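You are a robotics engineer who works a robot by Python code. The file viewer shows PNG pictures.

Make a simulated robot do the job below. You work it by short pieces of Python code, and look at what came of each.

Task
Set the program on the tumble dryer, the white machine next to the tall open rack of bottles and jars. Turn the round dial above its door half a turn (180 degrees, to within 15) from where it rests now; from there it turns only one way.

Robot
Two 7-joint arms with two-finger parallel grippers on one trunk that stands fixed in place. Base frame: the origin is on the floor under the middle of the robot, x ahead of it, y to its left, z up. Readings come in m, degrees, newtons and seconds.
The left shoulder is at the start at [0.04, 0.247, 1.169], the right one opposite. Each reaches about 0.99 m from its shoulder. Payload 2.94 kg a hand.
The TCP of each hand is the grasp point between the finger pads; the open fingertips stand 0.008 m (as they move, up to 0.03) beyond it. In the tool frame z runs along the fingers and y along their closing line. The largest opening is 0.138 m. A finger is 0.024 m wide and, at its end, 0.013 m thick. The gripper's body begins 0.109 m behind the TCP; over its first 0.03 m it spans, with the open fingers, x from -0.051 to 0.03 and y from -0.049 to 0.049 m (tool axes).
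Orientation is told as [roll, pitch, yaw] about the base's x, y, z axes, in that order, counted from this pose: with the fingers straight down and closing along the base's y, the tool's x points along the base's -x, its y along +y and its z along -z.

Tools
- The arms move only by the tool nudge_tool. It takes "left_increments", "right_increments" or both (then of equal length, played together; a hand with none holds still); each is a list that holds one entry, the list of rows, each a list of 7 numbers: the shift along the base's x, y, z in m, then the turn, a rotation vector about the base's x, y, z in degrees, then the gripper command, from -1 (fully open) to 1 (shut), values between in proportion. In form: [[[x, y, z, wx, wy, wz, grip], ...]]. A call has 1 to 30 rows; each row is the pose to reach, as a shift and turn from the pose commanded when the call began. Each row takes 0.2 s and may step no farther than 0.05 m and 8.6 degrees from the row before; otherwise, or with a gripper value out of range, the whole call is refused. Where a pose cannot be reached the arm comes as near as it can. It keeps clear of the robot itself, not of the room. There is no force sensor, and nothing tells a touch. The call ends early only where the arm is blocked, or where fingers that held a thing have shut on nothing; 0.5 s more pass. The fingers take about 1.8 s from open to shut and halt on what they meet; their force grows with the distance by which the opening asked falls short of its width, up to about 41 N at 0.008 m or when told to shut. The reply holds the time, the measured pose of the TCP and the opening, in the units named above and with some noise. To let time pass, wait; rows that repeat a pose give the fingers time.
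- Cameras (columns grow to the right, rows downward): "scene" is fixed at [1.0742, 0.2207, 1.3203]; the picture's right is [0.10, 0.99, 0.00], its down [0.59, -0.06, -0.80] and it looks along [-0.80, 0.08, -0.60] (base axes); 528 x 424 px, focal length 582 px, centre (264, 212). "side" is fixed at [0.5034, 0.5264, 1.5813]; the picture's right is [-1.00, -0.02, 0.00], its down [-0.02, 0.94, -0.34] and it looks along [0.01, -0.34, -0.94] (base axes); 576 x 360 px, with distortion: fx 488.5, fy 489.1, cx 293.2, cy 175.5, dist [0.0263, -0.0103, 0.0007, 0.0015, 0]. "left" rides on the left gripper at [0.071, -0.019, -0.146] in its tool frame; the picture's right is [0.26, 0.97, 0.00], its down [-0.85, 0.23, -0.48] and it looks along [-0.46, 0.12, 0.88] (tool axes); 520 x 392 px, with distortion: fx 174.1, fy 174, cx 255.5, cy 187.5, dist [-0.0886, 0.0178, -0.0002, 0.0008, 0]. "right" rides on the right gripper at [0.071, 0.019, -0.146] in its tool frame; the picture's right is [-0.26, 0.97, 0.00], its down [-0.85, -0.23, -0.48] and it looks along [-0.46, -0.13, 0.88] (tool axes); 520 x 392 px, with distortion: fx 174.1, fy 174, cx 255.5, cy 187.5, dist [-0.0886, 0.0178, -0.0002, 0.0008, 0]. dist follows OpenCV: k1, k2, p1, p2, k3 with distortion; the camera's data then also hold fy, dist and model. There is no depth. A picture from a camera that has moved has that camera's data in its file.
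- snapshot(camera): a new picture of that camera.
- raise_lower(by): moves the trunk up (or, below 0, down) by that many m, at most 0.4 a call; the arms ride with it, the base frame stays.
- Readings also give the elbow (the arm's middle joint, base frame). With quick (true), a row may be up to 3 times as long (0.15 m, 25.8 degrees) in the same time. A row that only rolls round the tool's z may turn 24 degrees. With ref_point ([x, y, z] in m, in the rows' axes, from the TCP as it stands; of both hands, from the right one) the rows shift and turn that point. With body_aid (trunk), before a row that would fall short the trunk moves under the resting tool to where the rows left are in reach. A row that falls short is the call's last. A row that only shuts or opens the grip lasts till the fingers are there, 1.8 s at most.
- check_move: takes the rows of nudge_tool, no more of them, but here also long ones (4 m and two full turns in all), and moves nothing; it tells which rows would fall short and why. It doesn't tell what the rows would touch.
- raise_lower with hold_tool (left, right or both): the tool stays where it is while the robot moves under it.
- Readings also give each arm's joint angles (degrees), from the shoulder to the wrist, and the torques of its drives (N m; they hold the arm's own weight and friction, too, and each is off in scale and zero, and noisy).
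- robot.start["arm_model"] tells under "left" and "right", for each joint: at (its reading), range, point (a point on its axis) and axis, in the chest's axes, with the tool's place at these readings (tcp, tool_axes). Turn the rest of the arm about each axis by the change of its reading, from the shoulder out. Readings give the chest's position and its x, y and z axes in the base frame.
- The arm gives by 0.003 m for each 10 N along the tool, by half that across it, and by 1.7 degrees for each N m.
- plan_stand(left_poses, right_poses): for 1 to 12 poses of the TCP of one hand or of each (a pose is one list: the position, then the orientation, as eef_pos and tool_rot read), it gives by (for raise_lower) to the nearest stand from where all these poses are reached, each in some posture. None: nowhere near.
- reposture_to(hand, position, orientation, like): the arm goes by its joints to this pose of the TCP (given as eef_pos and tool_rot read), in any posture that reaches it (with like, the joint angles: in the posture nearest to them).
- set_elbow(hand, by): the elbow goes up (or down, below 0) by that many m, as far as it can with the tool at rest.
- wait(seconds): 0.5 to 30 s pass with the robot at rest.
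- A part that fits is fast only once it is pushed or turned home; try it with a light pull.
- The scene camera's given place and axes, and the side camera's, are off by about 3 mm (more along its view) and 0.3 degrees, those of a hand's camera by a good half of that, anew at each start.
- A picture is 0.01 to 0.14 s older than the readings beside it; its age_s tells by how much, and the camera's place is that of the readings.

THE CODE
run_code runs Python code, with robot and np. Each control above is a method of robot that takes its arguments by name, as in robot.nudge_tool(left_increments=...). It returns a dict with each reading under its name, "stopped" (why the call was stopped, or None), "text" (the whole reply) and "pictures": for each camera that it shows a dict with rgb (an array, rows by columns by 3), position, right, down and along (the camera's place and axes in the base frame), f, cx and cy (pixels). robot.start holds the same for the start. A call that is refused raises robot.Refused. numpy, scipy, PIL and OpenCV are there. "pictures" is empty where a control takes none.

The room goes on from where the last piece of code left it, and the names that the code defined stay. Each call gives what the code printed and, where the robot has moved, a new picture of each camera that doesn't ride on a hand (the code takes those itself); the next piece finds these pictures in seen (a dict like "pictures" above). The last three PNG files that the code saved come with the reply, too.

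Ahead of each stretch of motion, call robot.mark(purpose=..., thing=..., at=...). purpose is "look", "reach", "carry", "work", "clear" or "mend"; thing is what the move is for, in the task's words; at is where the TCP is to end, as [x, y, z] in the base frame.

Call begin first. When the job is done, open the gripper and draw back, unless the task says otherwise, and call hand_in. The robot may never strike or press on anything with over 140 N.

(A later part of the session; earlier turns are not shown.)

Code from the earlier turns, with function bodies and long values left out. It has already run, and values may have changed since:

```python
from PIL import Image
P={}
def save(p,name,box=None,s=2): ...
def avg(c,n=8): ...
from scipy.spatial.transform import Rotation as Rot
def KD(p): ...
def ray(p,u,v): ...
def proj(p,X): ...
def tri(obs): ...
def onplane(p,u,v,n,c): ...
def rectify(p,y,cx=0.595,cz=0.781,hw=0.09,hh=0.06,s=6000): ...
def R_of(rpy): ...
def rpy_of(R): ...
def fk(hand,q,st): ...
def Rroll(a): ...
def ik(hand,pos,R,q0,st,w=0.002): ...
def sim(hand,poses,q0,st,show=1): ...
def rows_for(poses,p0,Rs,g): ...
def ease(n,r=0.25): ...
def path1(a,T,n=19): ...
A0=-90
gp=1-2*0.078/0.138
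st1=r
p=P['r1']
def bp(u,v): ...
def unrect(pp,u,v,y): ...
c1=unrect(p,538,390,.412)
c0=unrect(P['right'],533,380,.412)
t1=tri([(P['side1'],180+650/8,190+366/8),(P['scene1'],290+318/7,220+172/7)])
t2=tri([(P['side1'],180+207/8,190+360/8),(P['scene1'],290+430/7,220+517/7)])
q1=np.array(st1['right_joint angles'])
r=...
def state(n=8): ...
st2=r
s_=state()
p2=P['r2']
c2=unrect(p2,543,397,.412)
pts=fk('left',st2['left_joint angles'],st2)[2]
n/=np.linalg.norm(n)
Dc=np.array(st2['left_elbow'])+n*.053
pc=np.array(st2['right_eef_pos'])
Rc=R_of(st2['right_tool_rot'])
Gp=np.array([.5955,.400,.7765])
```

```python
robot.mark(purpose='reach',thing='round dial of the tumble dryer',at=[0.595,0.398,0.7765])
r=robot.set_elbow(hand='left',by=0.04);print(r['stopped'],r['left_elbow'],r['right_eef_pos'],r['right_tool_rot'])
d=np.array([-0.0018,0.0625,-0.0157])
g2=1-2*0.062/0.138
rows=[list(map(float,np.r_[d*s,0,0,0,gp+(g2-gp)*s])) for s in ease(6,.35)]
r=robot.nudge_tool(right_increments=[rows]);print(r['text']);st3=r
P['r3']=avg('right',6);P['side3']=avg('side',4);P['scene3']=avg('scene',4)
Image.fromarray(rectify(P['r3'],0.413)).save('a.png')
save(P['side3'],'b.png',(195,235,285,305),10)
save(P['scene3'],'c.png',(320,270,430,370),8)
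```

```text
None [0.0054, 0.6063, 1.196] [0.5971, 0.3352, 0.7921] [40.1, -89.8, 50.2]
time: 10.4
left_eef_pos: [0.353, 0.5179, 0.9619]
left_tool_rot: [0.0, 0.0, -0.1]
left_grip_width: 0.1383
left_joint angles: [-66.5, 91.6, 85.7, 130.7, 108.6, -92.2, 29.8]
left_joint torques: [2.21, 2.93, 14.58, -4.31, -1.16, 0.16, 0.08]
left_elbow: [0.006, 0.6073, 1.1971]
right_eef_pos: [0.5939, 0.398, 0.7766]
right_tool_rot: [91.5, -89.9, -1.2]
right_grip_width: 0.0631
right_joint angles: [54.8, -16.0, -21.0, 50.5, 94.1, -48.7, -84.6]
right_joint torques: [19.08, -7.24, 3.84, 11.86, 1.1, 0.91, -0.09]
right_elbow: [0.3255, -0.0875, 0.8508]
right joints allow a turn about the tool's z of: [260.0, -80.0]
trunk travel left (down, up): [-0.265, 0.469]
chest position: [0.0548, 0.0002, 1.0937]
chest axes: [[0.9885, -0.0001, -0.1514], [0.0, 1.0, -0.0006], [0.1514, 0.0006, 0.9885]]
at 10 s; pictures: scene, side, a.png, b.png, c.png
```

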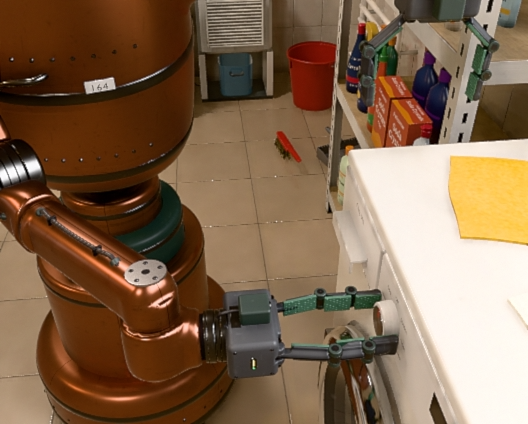

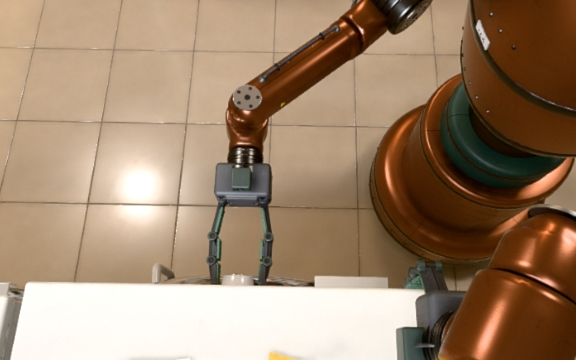

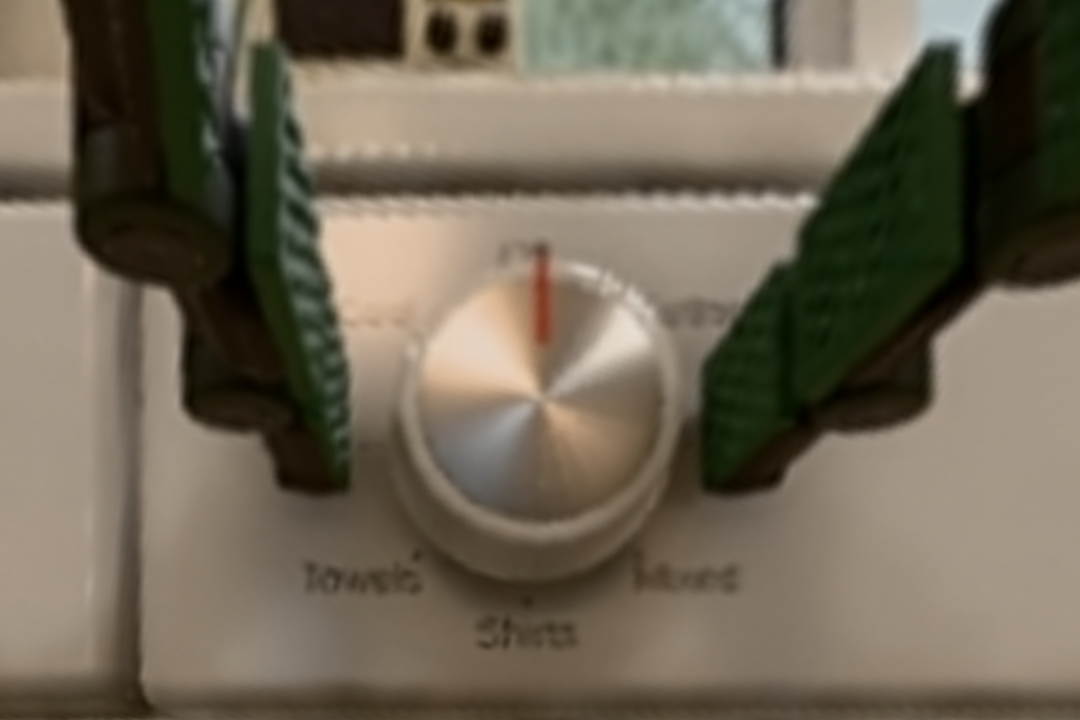

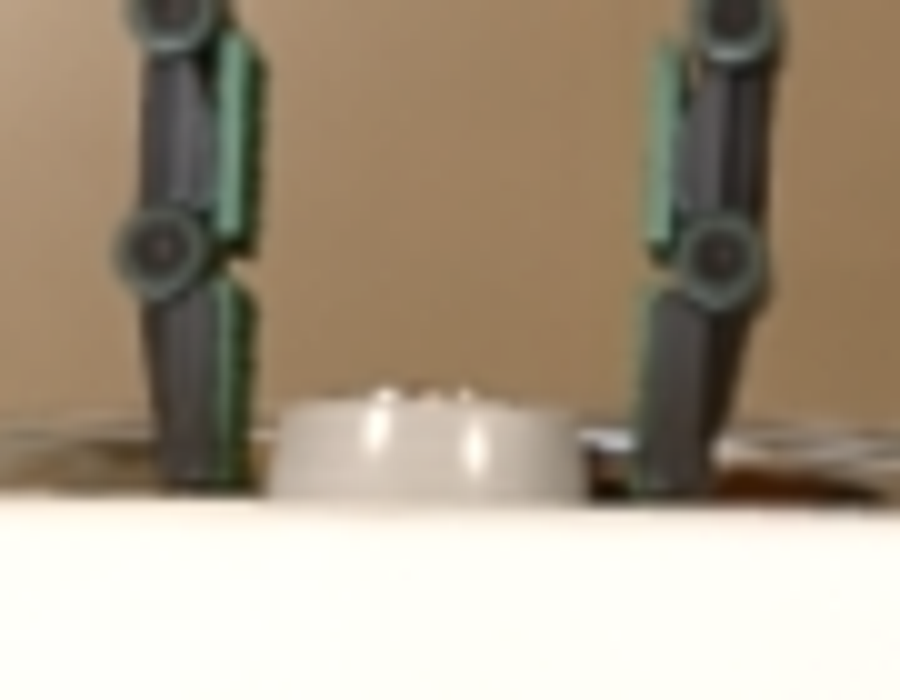

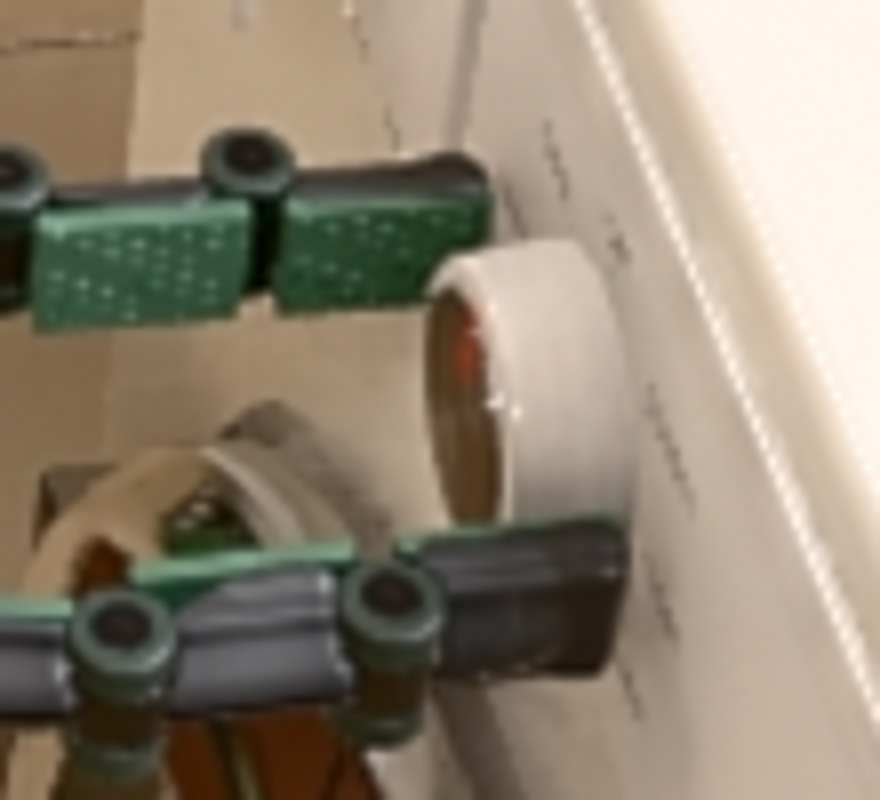

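```python
p3=P['r3'];c3=unrect(p3,541,401,.413)
F,_=tri([(p,*c1),(P['right'],*c0),(p2,*c2),(p3,*c3)]);print(F,_)
print(onplane(p3,*c3,[0,1,0],F))
tp=[onplane(p3,*unrect(p3,u,v,.413),[0,1,0],[0,.427,0]) for u,v in [(351,488),(701,488),(351,367),(701,367)]];print(np.array(tp),np.mean(tp,0))
print('Shirts',tri([(p3,*unrect(p3,527,633,.413)),(p,*unrect(p,528,579,.412)),(p2,*unrect(p2,533,616,.412))]))
print('tips scene',onplane(P['scene3'],320+490/8,270+197/8,[0,0,1],[0,0,.79]),onplane(P['scene3'],320+620/8,270+515/8,[0,0,1],[0,0,.79]))
print('Iron scene',onplane(P['scene3'],320+668/8,270+445/8,[0,0,1],[0,0,.779]))
```

```text
[0.595  0.4146 0.7754] [array([-0.2, -0.4]), array([-0. ,  0.9]), array([ 0.5, -0.2]), array([0.5, 0.3])]
[0.5954 0.4146 0.7748]
[[0.5626 0.427  0.7644]
 [0.626  0.427  0.7644]
 [0.5626 0.427  0.7864]
 [0.626  0.427  0.7864]] [0.5943 0.427  0.7754]
Shirts (array([0.5952, 0.435 , 0.7399]), [array([0.2, 0.2]), array([-0.4,  0.2]), array([ 0.2, -0.3])])
tips scene [0.5575 0.4249 0.79  ] [0.6245 0.4266 0.79  ]
Iron scene [0.6021 0.4423 0.779 ]
at 10 s; pictures: none, as the robot has not moved
```

```python
g3=1-2*0.0435/0.138
d=[0.0011,0.002,-0.0003]
r=robot.nudge_tool(right_increments=[[d+[0,0,0,1-2*.054/.138],d+[0,0,0,g3],d+[0,0,0,g3]]])
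def brief(r): print(r['stopped'],r['time'],r['right_eef_pos'],r['right_tool_rot'],r['right_grip_width'],r['right_joint angles'],r['right_joint torques'],r['left_elbow'])
brief(r)
def roll(deg,n,g,rr=.3):
    return robot.nudge_tool(right_increments=[[[0,0,0,0,float(deg*s),0,g] for s in ease(n,rr)]])
if 0.045<r['right_grip_width']<0.056:
    robot.mark(purpose='work',thing='round dial of the tumble dryer',at=[0.595,0.400,0.7763])
    r=roll(15,3,g3);brief(r)
P['r4']=avg('right',4)
Image.fromarray(rectify(P['r4'],0.4146,cz=.775)).save('a.png')
```

```text
None 11.4 [0.5959, 0.4003, 0.7769] [119.8, -89.8, -29.6] 0.0508 [55.5, -16.3, -20.3, 49.1, 94.6, -48.9, -85.6] [20.53, -7.15, 3.66, 10.34, 1.45, 0.1, -0.38] [0.006, 0.6073, 1.1971]
None 12.4 [0.5959, 0.4001, 0.777] [89.7, -75.1, 0.7] 0.0508 [56.3, -14.6, -24.2, 49.5, 98.5, -47.0, -70.7] [19.86, -6.6, 3.74, 10.98, 0.95, 0.46, -0.09] [0.008, 0.6085, 1.1965]
at 12 s; pictures: scene, side, a.png
```

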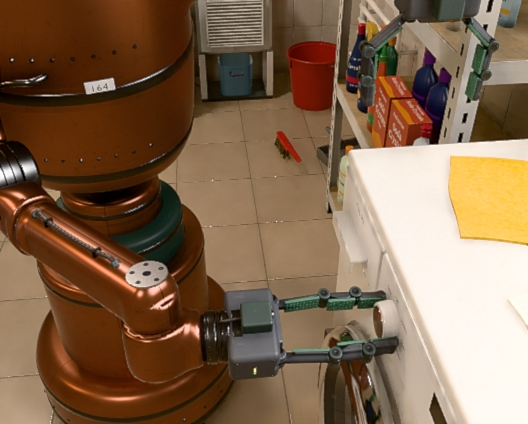

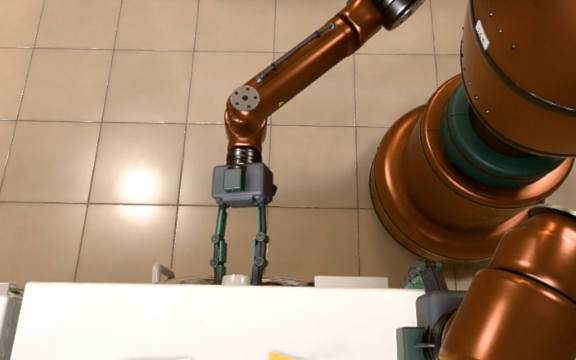

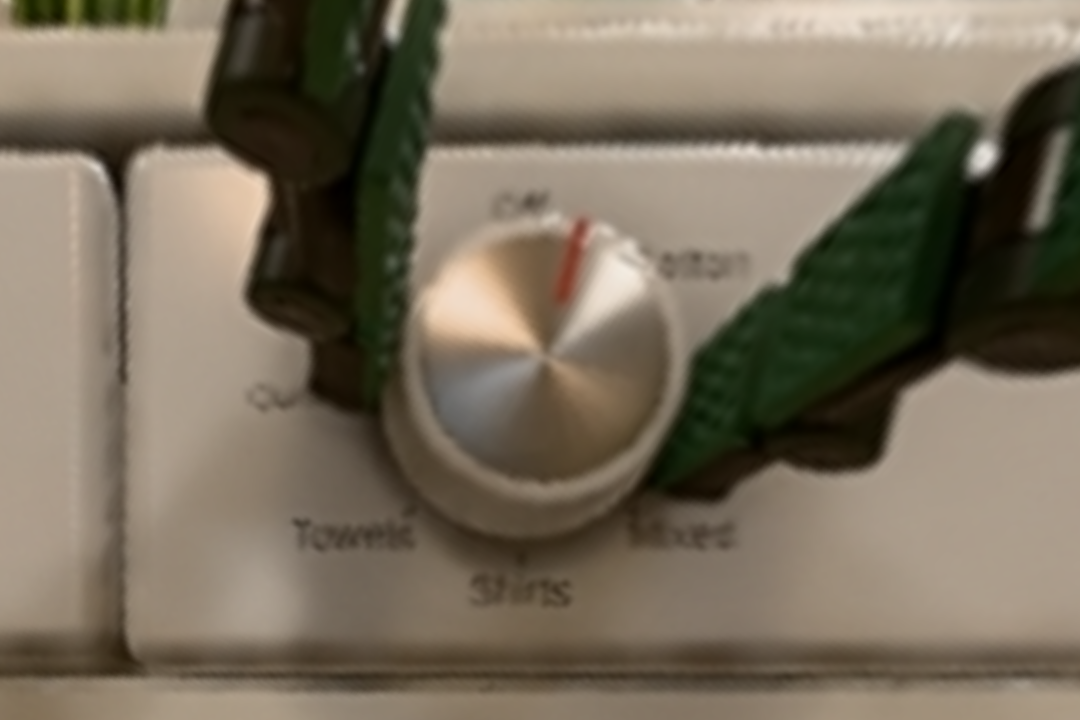

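```python
rows=[[0,0,0,0,float(165*s),0,g3] for s in ease(23,.13)]
t=robot.check_move(right_increments=[rows])['text'];print(t)
if 'every row' in t:
    r=robot.nudge_tool(right_increments=[rows]);brief(r)
P['r5']=avg('right',4)
im=rectify(P['r5'],0.4146,cz=.775);Image.fromarray(im).save('a.png')
def ptr(im):
    f=im.astype(float);m=(f[...,0]>1.9*f[...,1])&(f[...,0]>90)
    yy,xx=np.nonzero(m);k=np.hypot(xx-540,yy-360)<190;X=np.c_[xx[k]-540,360-yy[k]]
    c=X.mean(0);v=np.linalg.svd(X-c,full_matrices=False)[2][0];v*=np.sign(v@c)
    return np.degrees(np.arctan2(*v))%360,c,k.sum()
for k in ['r3','r4','r5']: print(k,ptr(rectify(P[k],0.4146,cz=.775)))
```

```text
every row is in reach
None 17.3 [0.5956, 0.3981, 0.7772] [-158.6, 89.5, 111.3] 0.0508 [60.6, -9.1, -37.0, 47.7, 117.6, -40.6, 89.3] [20.77, -5.08, 5.31, 9.33, 0.77, 0.12, -0.22] [0.008, 0.6085, 1.1965]
r3 (np.float64(358.86094976154124), array([ 3.4065, 94.7848]), np.int64(460))
r4 (np.float64(14.775008420356995), array([27.7436, 88.5308]), np.int64(390))
r5 (np.float64(180.26896436466615), array([ -6.1071, -77.8109]), np.int64(878))
at 17 s; pictures: scene, side, a.png
```

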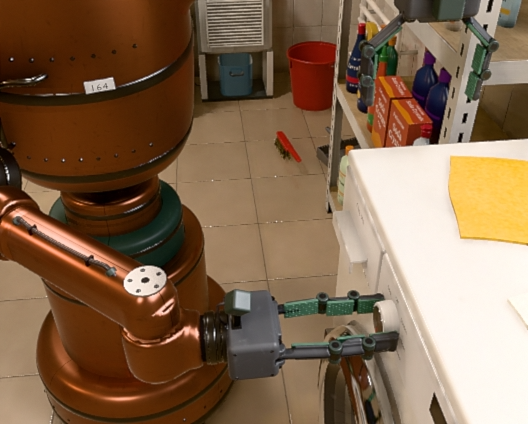

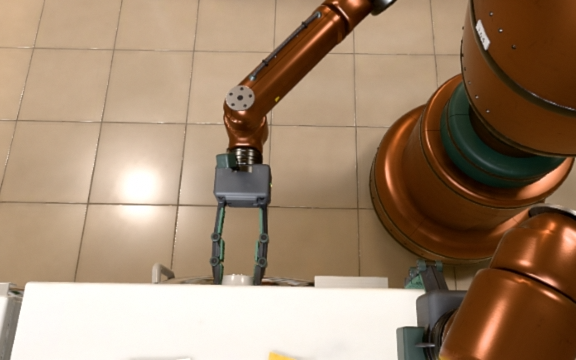

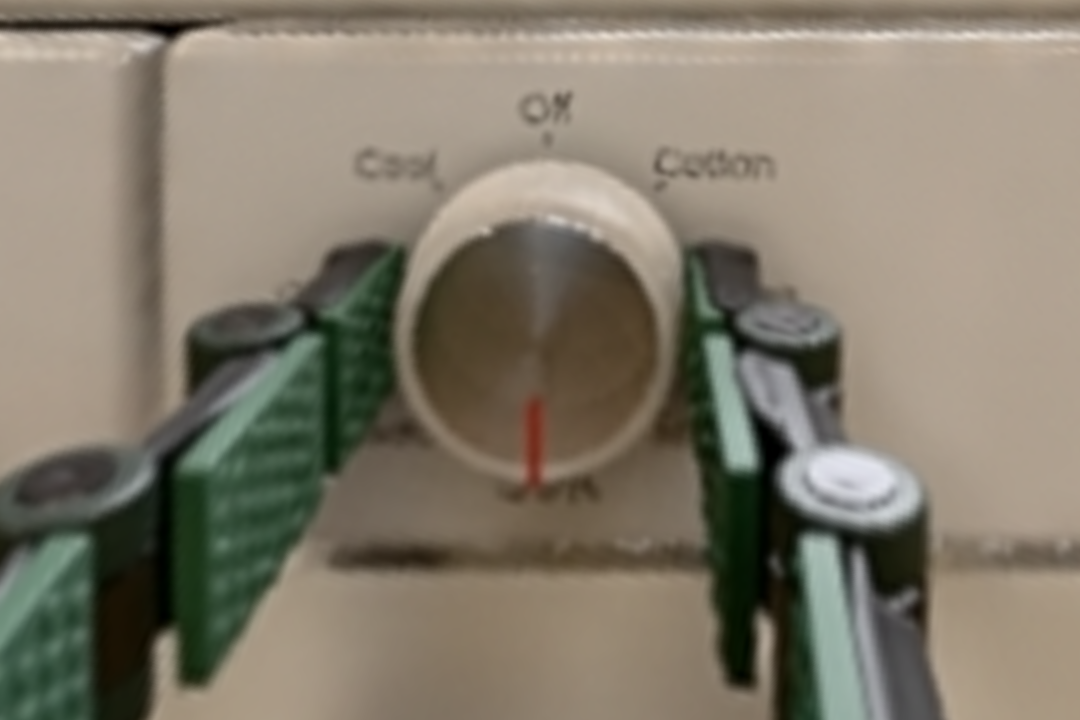

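```python
robot.mark(purpose='clear',thing='round dial of the tumble dryer',at=[0.595,0.30,0.777])
g4=1-2*.075/.138
rows=[[0,0,0,0,0,0,g4]]+[[0,float(-.10*s),0,0,0,0,float(g4+(-1-g4)*s)] for s in ease(6,.3)]
rows[-1][6]=-1.0
r=robot.nudge_tool(right_increments=[rows]);brief(r)
P['r6']=avg('right',4)
im=rectify(P['r6'],0.4146,cz=.775);Image.fromarray(im).save('a.png');print(ptr(im))
save(P['r6'],'b.png',s=2)
```

```text
None 19.5 [0.596, 0.3004, 0.776] [-26.8, 89.7, -116.9] 0.1378 [53.1, 7.0, -44.1, 70.2, 118.3, -37.5, 99.3] [19.87, -4.52, 8.25, 9.68, 0.91, 0.91, -0.27] [0.008, 0.6085, 1.1965]
(np.float64(179.6525499991121), array([  4.7913, -80.4848]), np.int64(460))
at 20 s; pictures: scene, side, a.png, b.png
```

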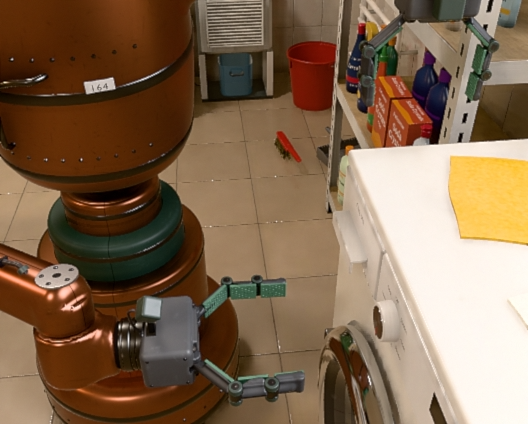

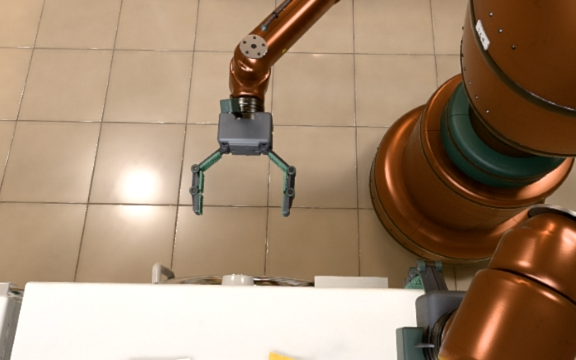

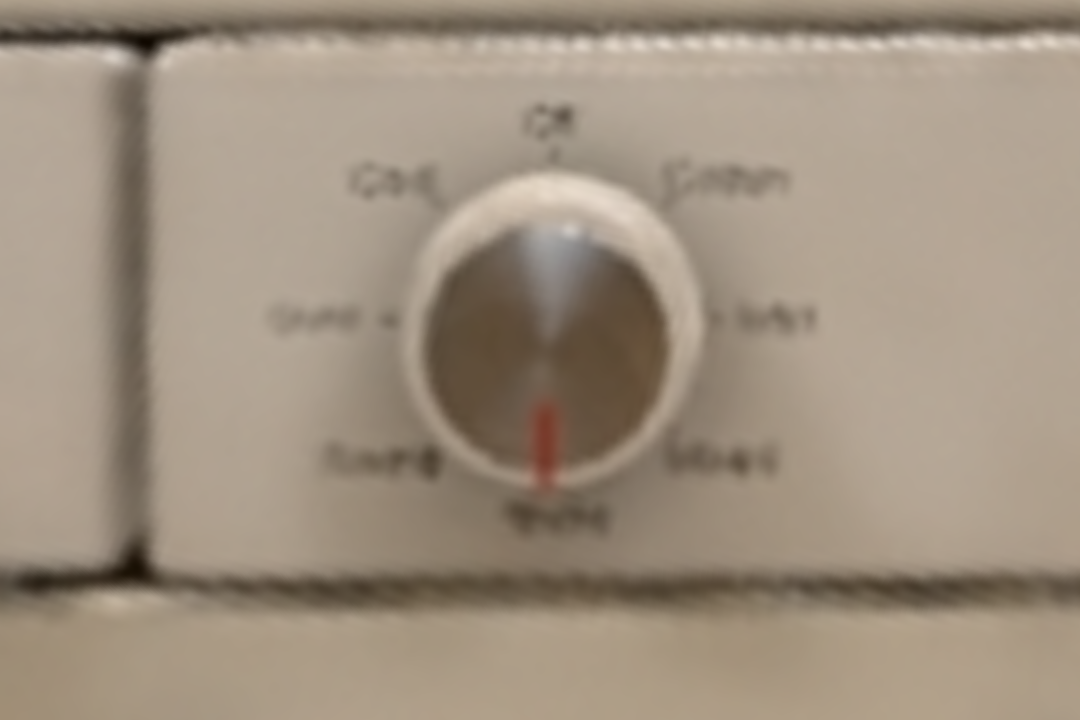

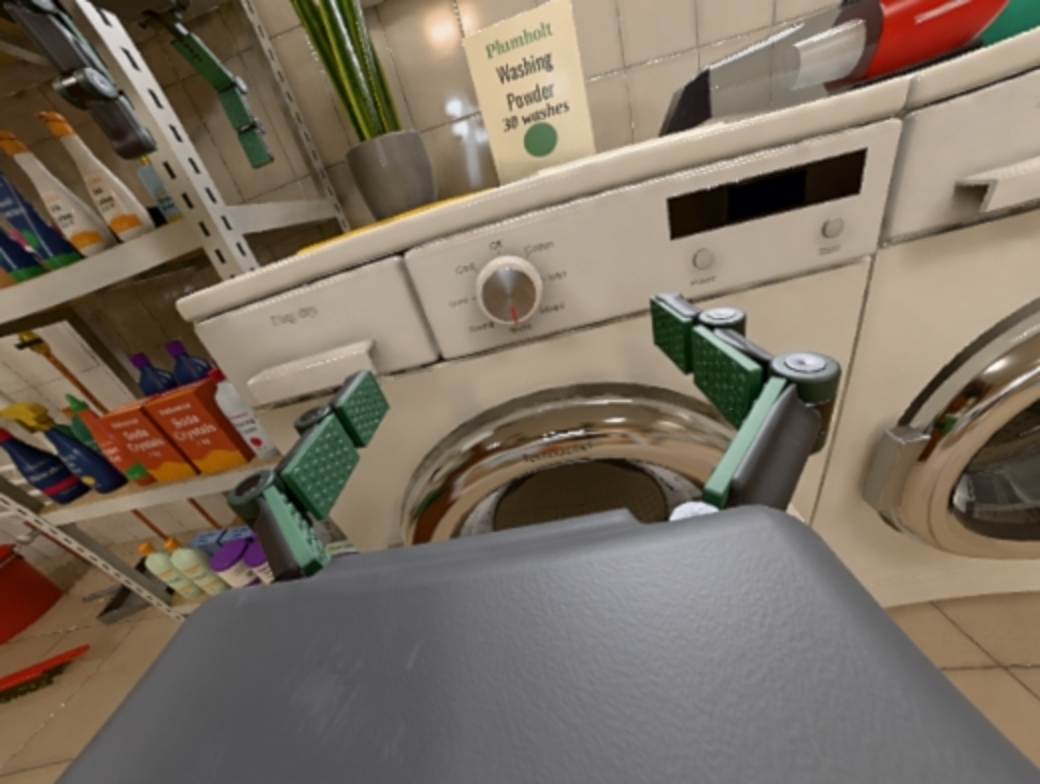

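Request:
hand_in()

```text
Handed in.
```

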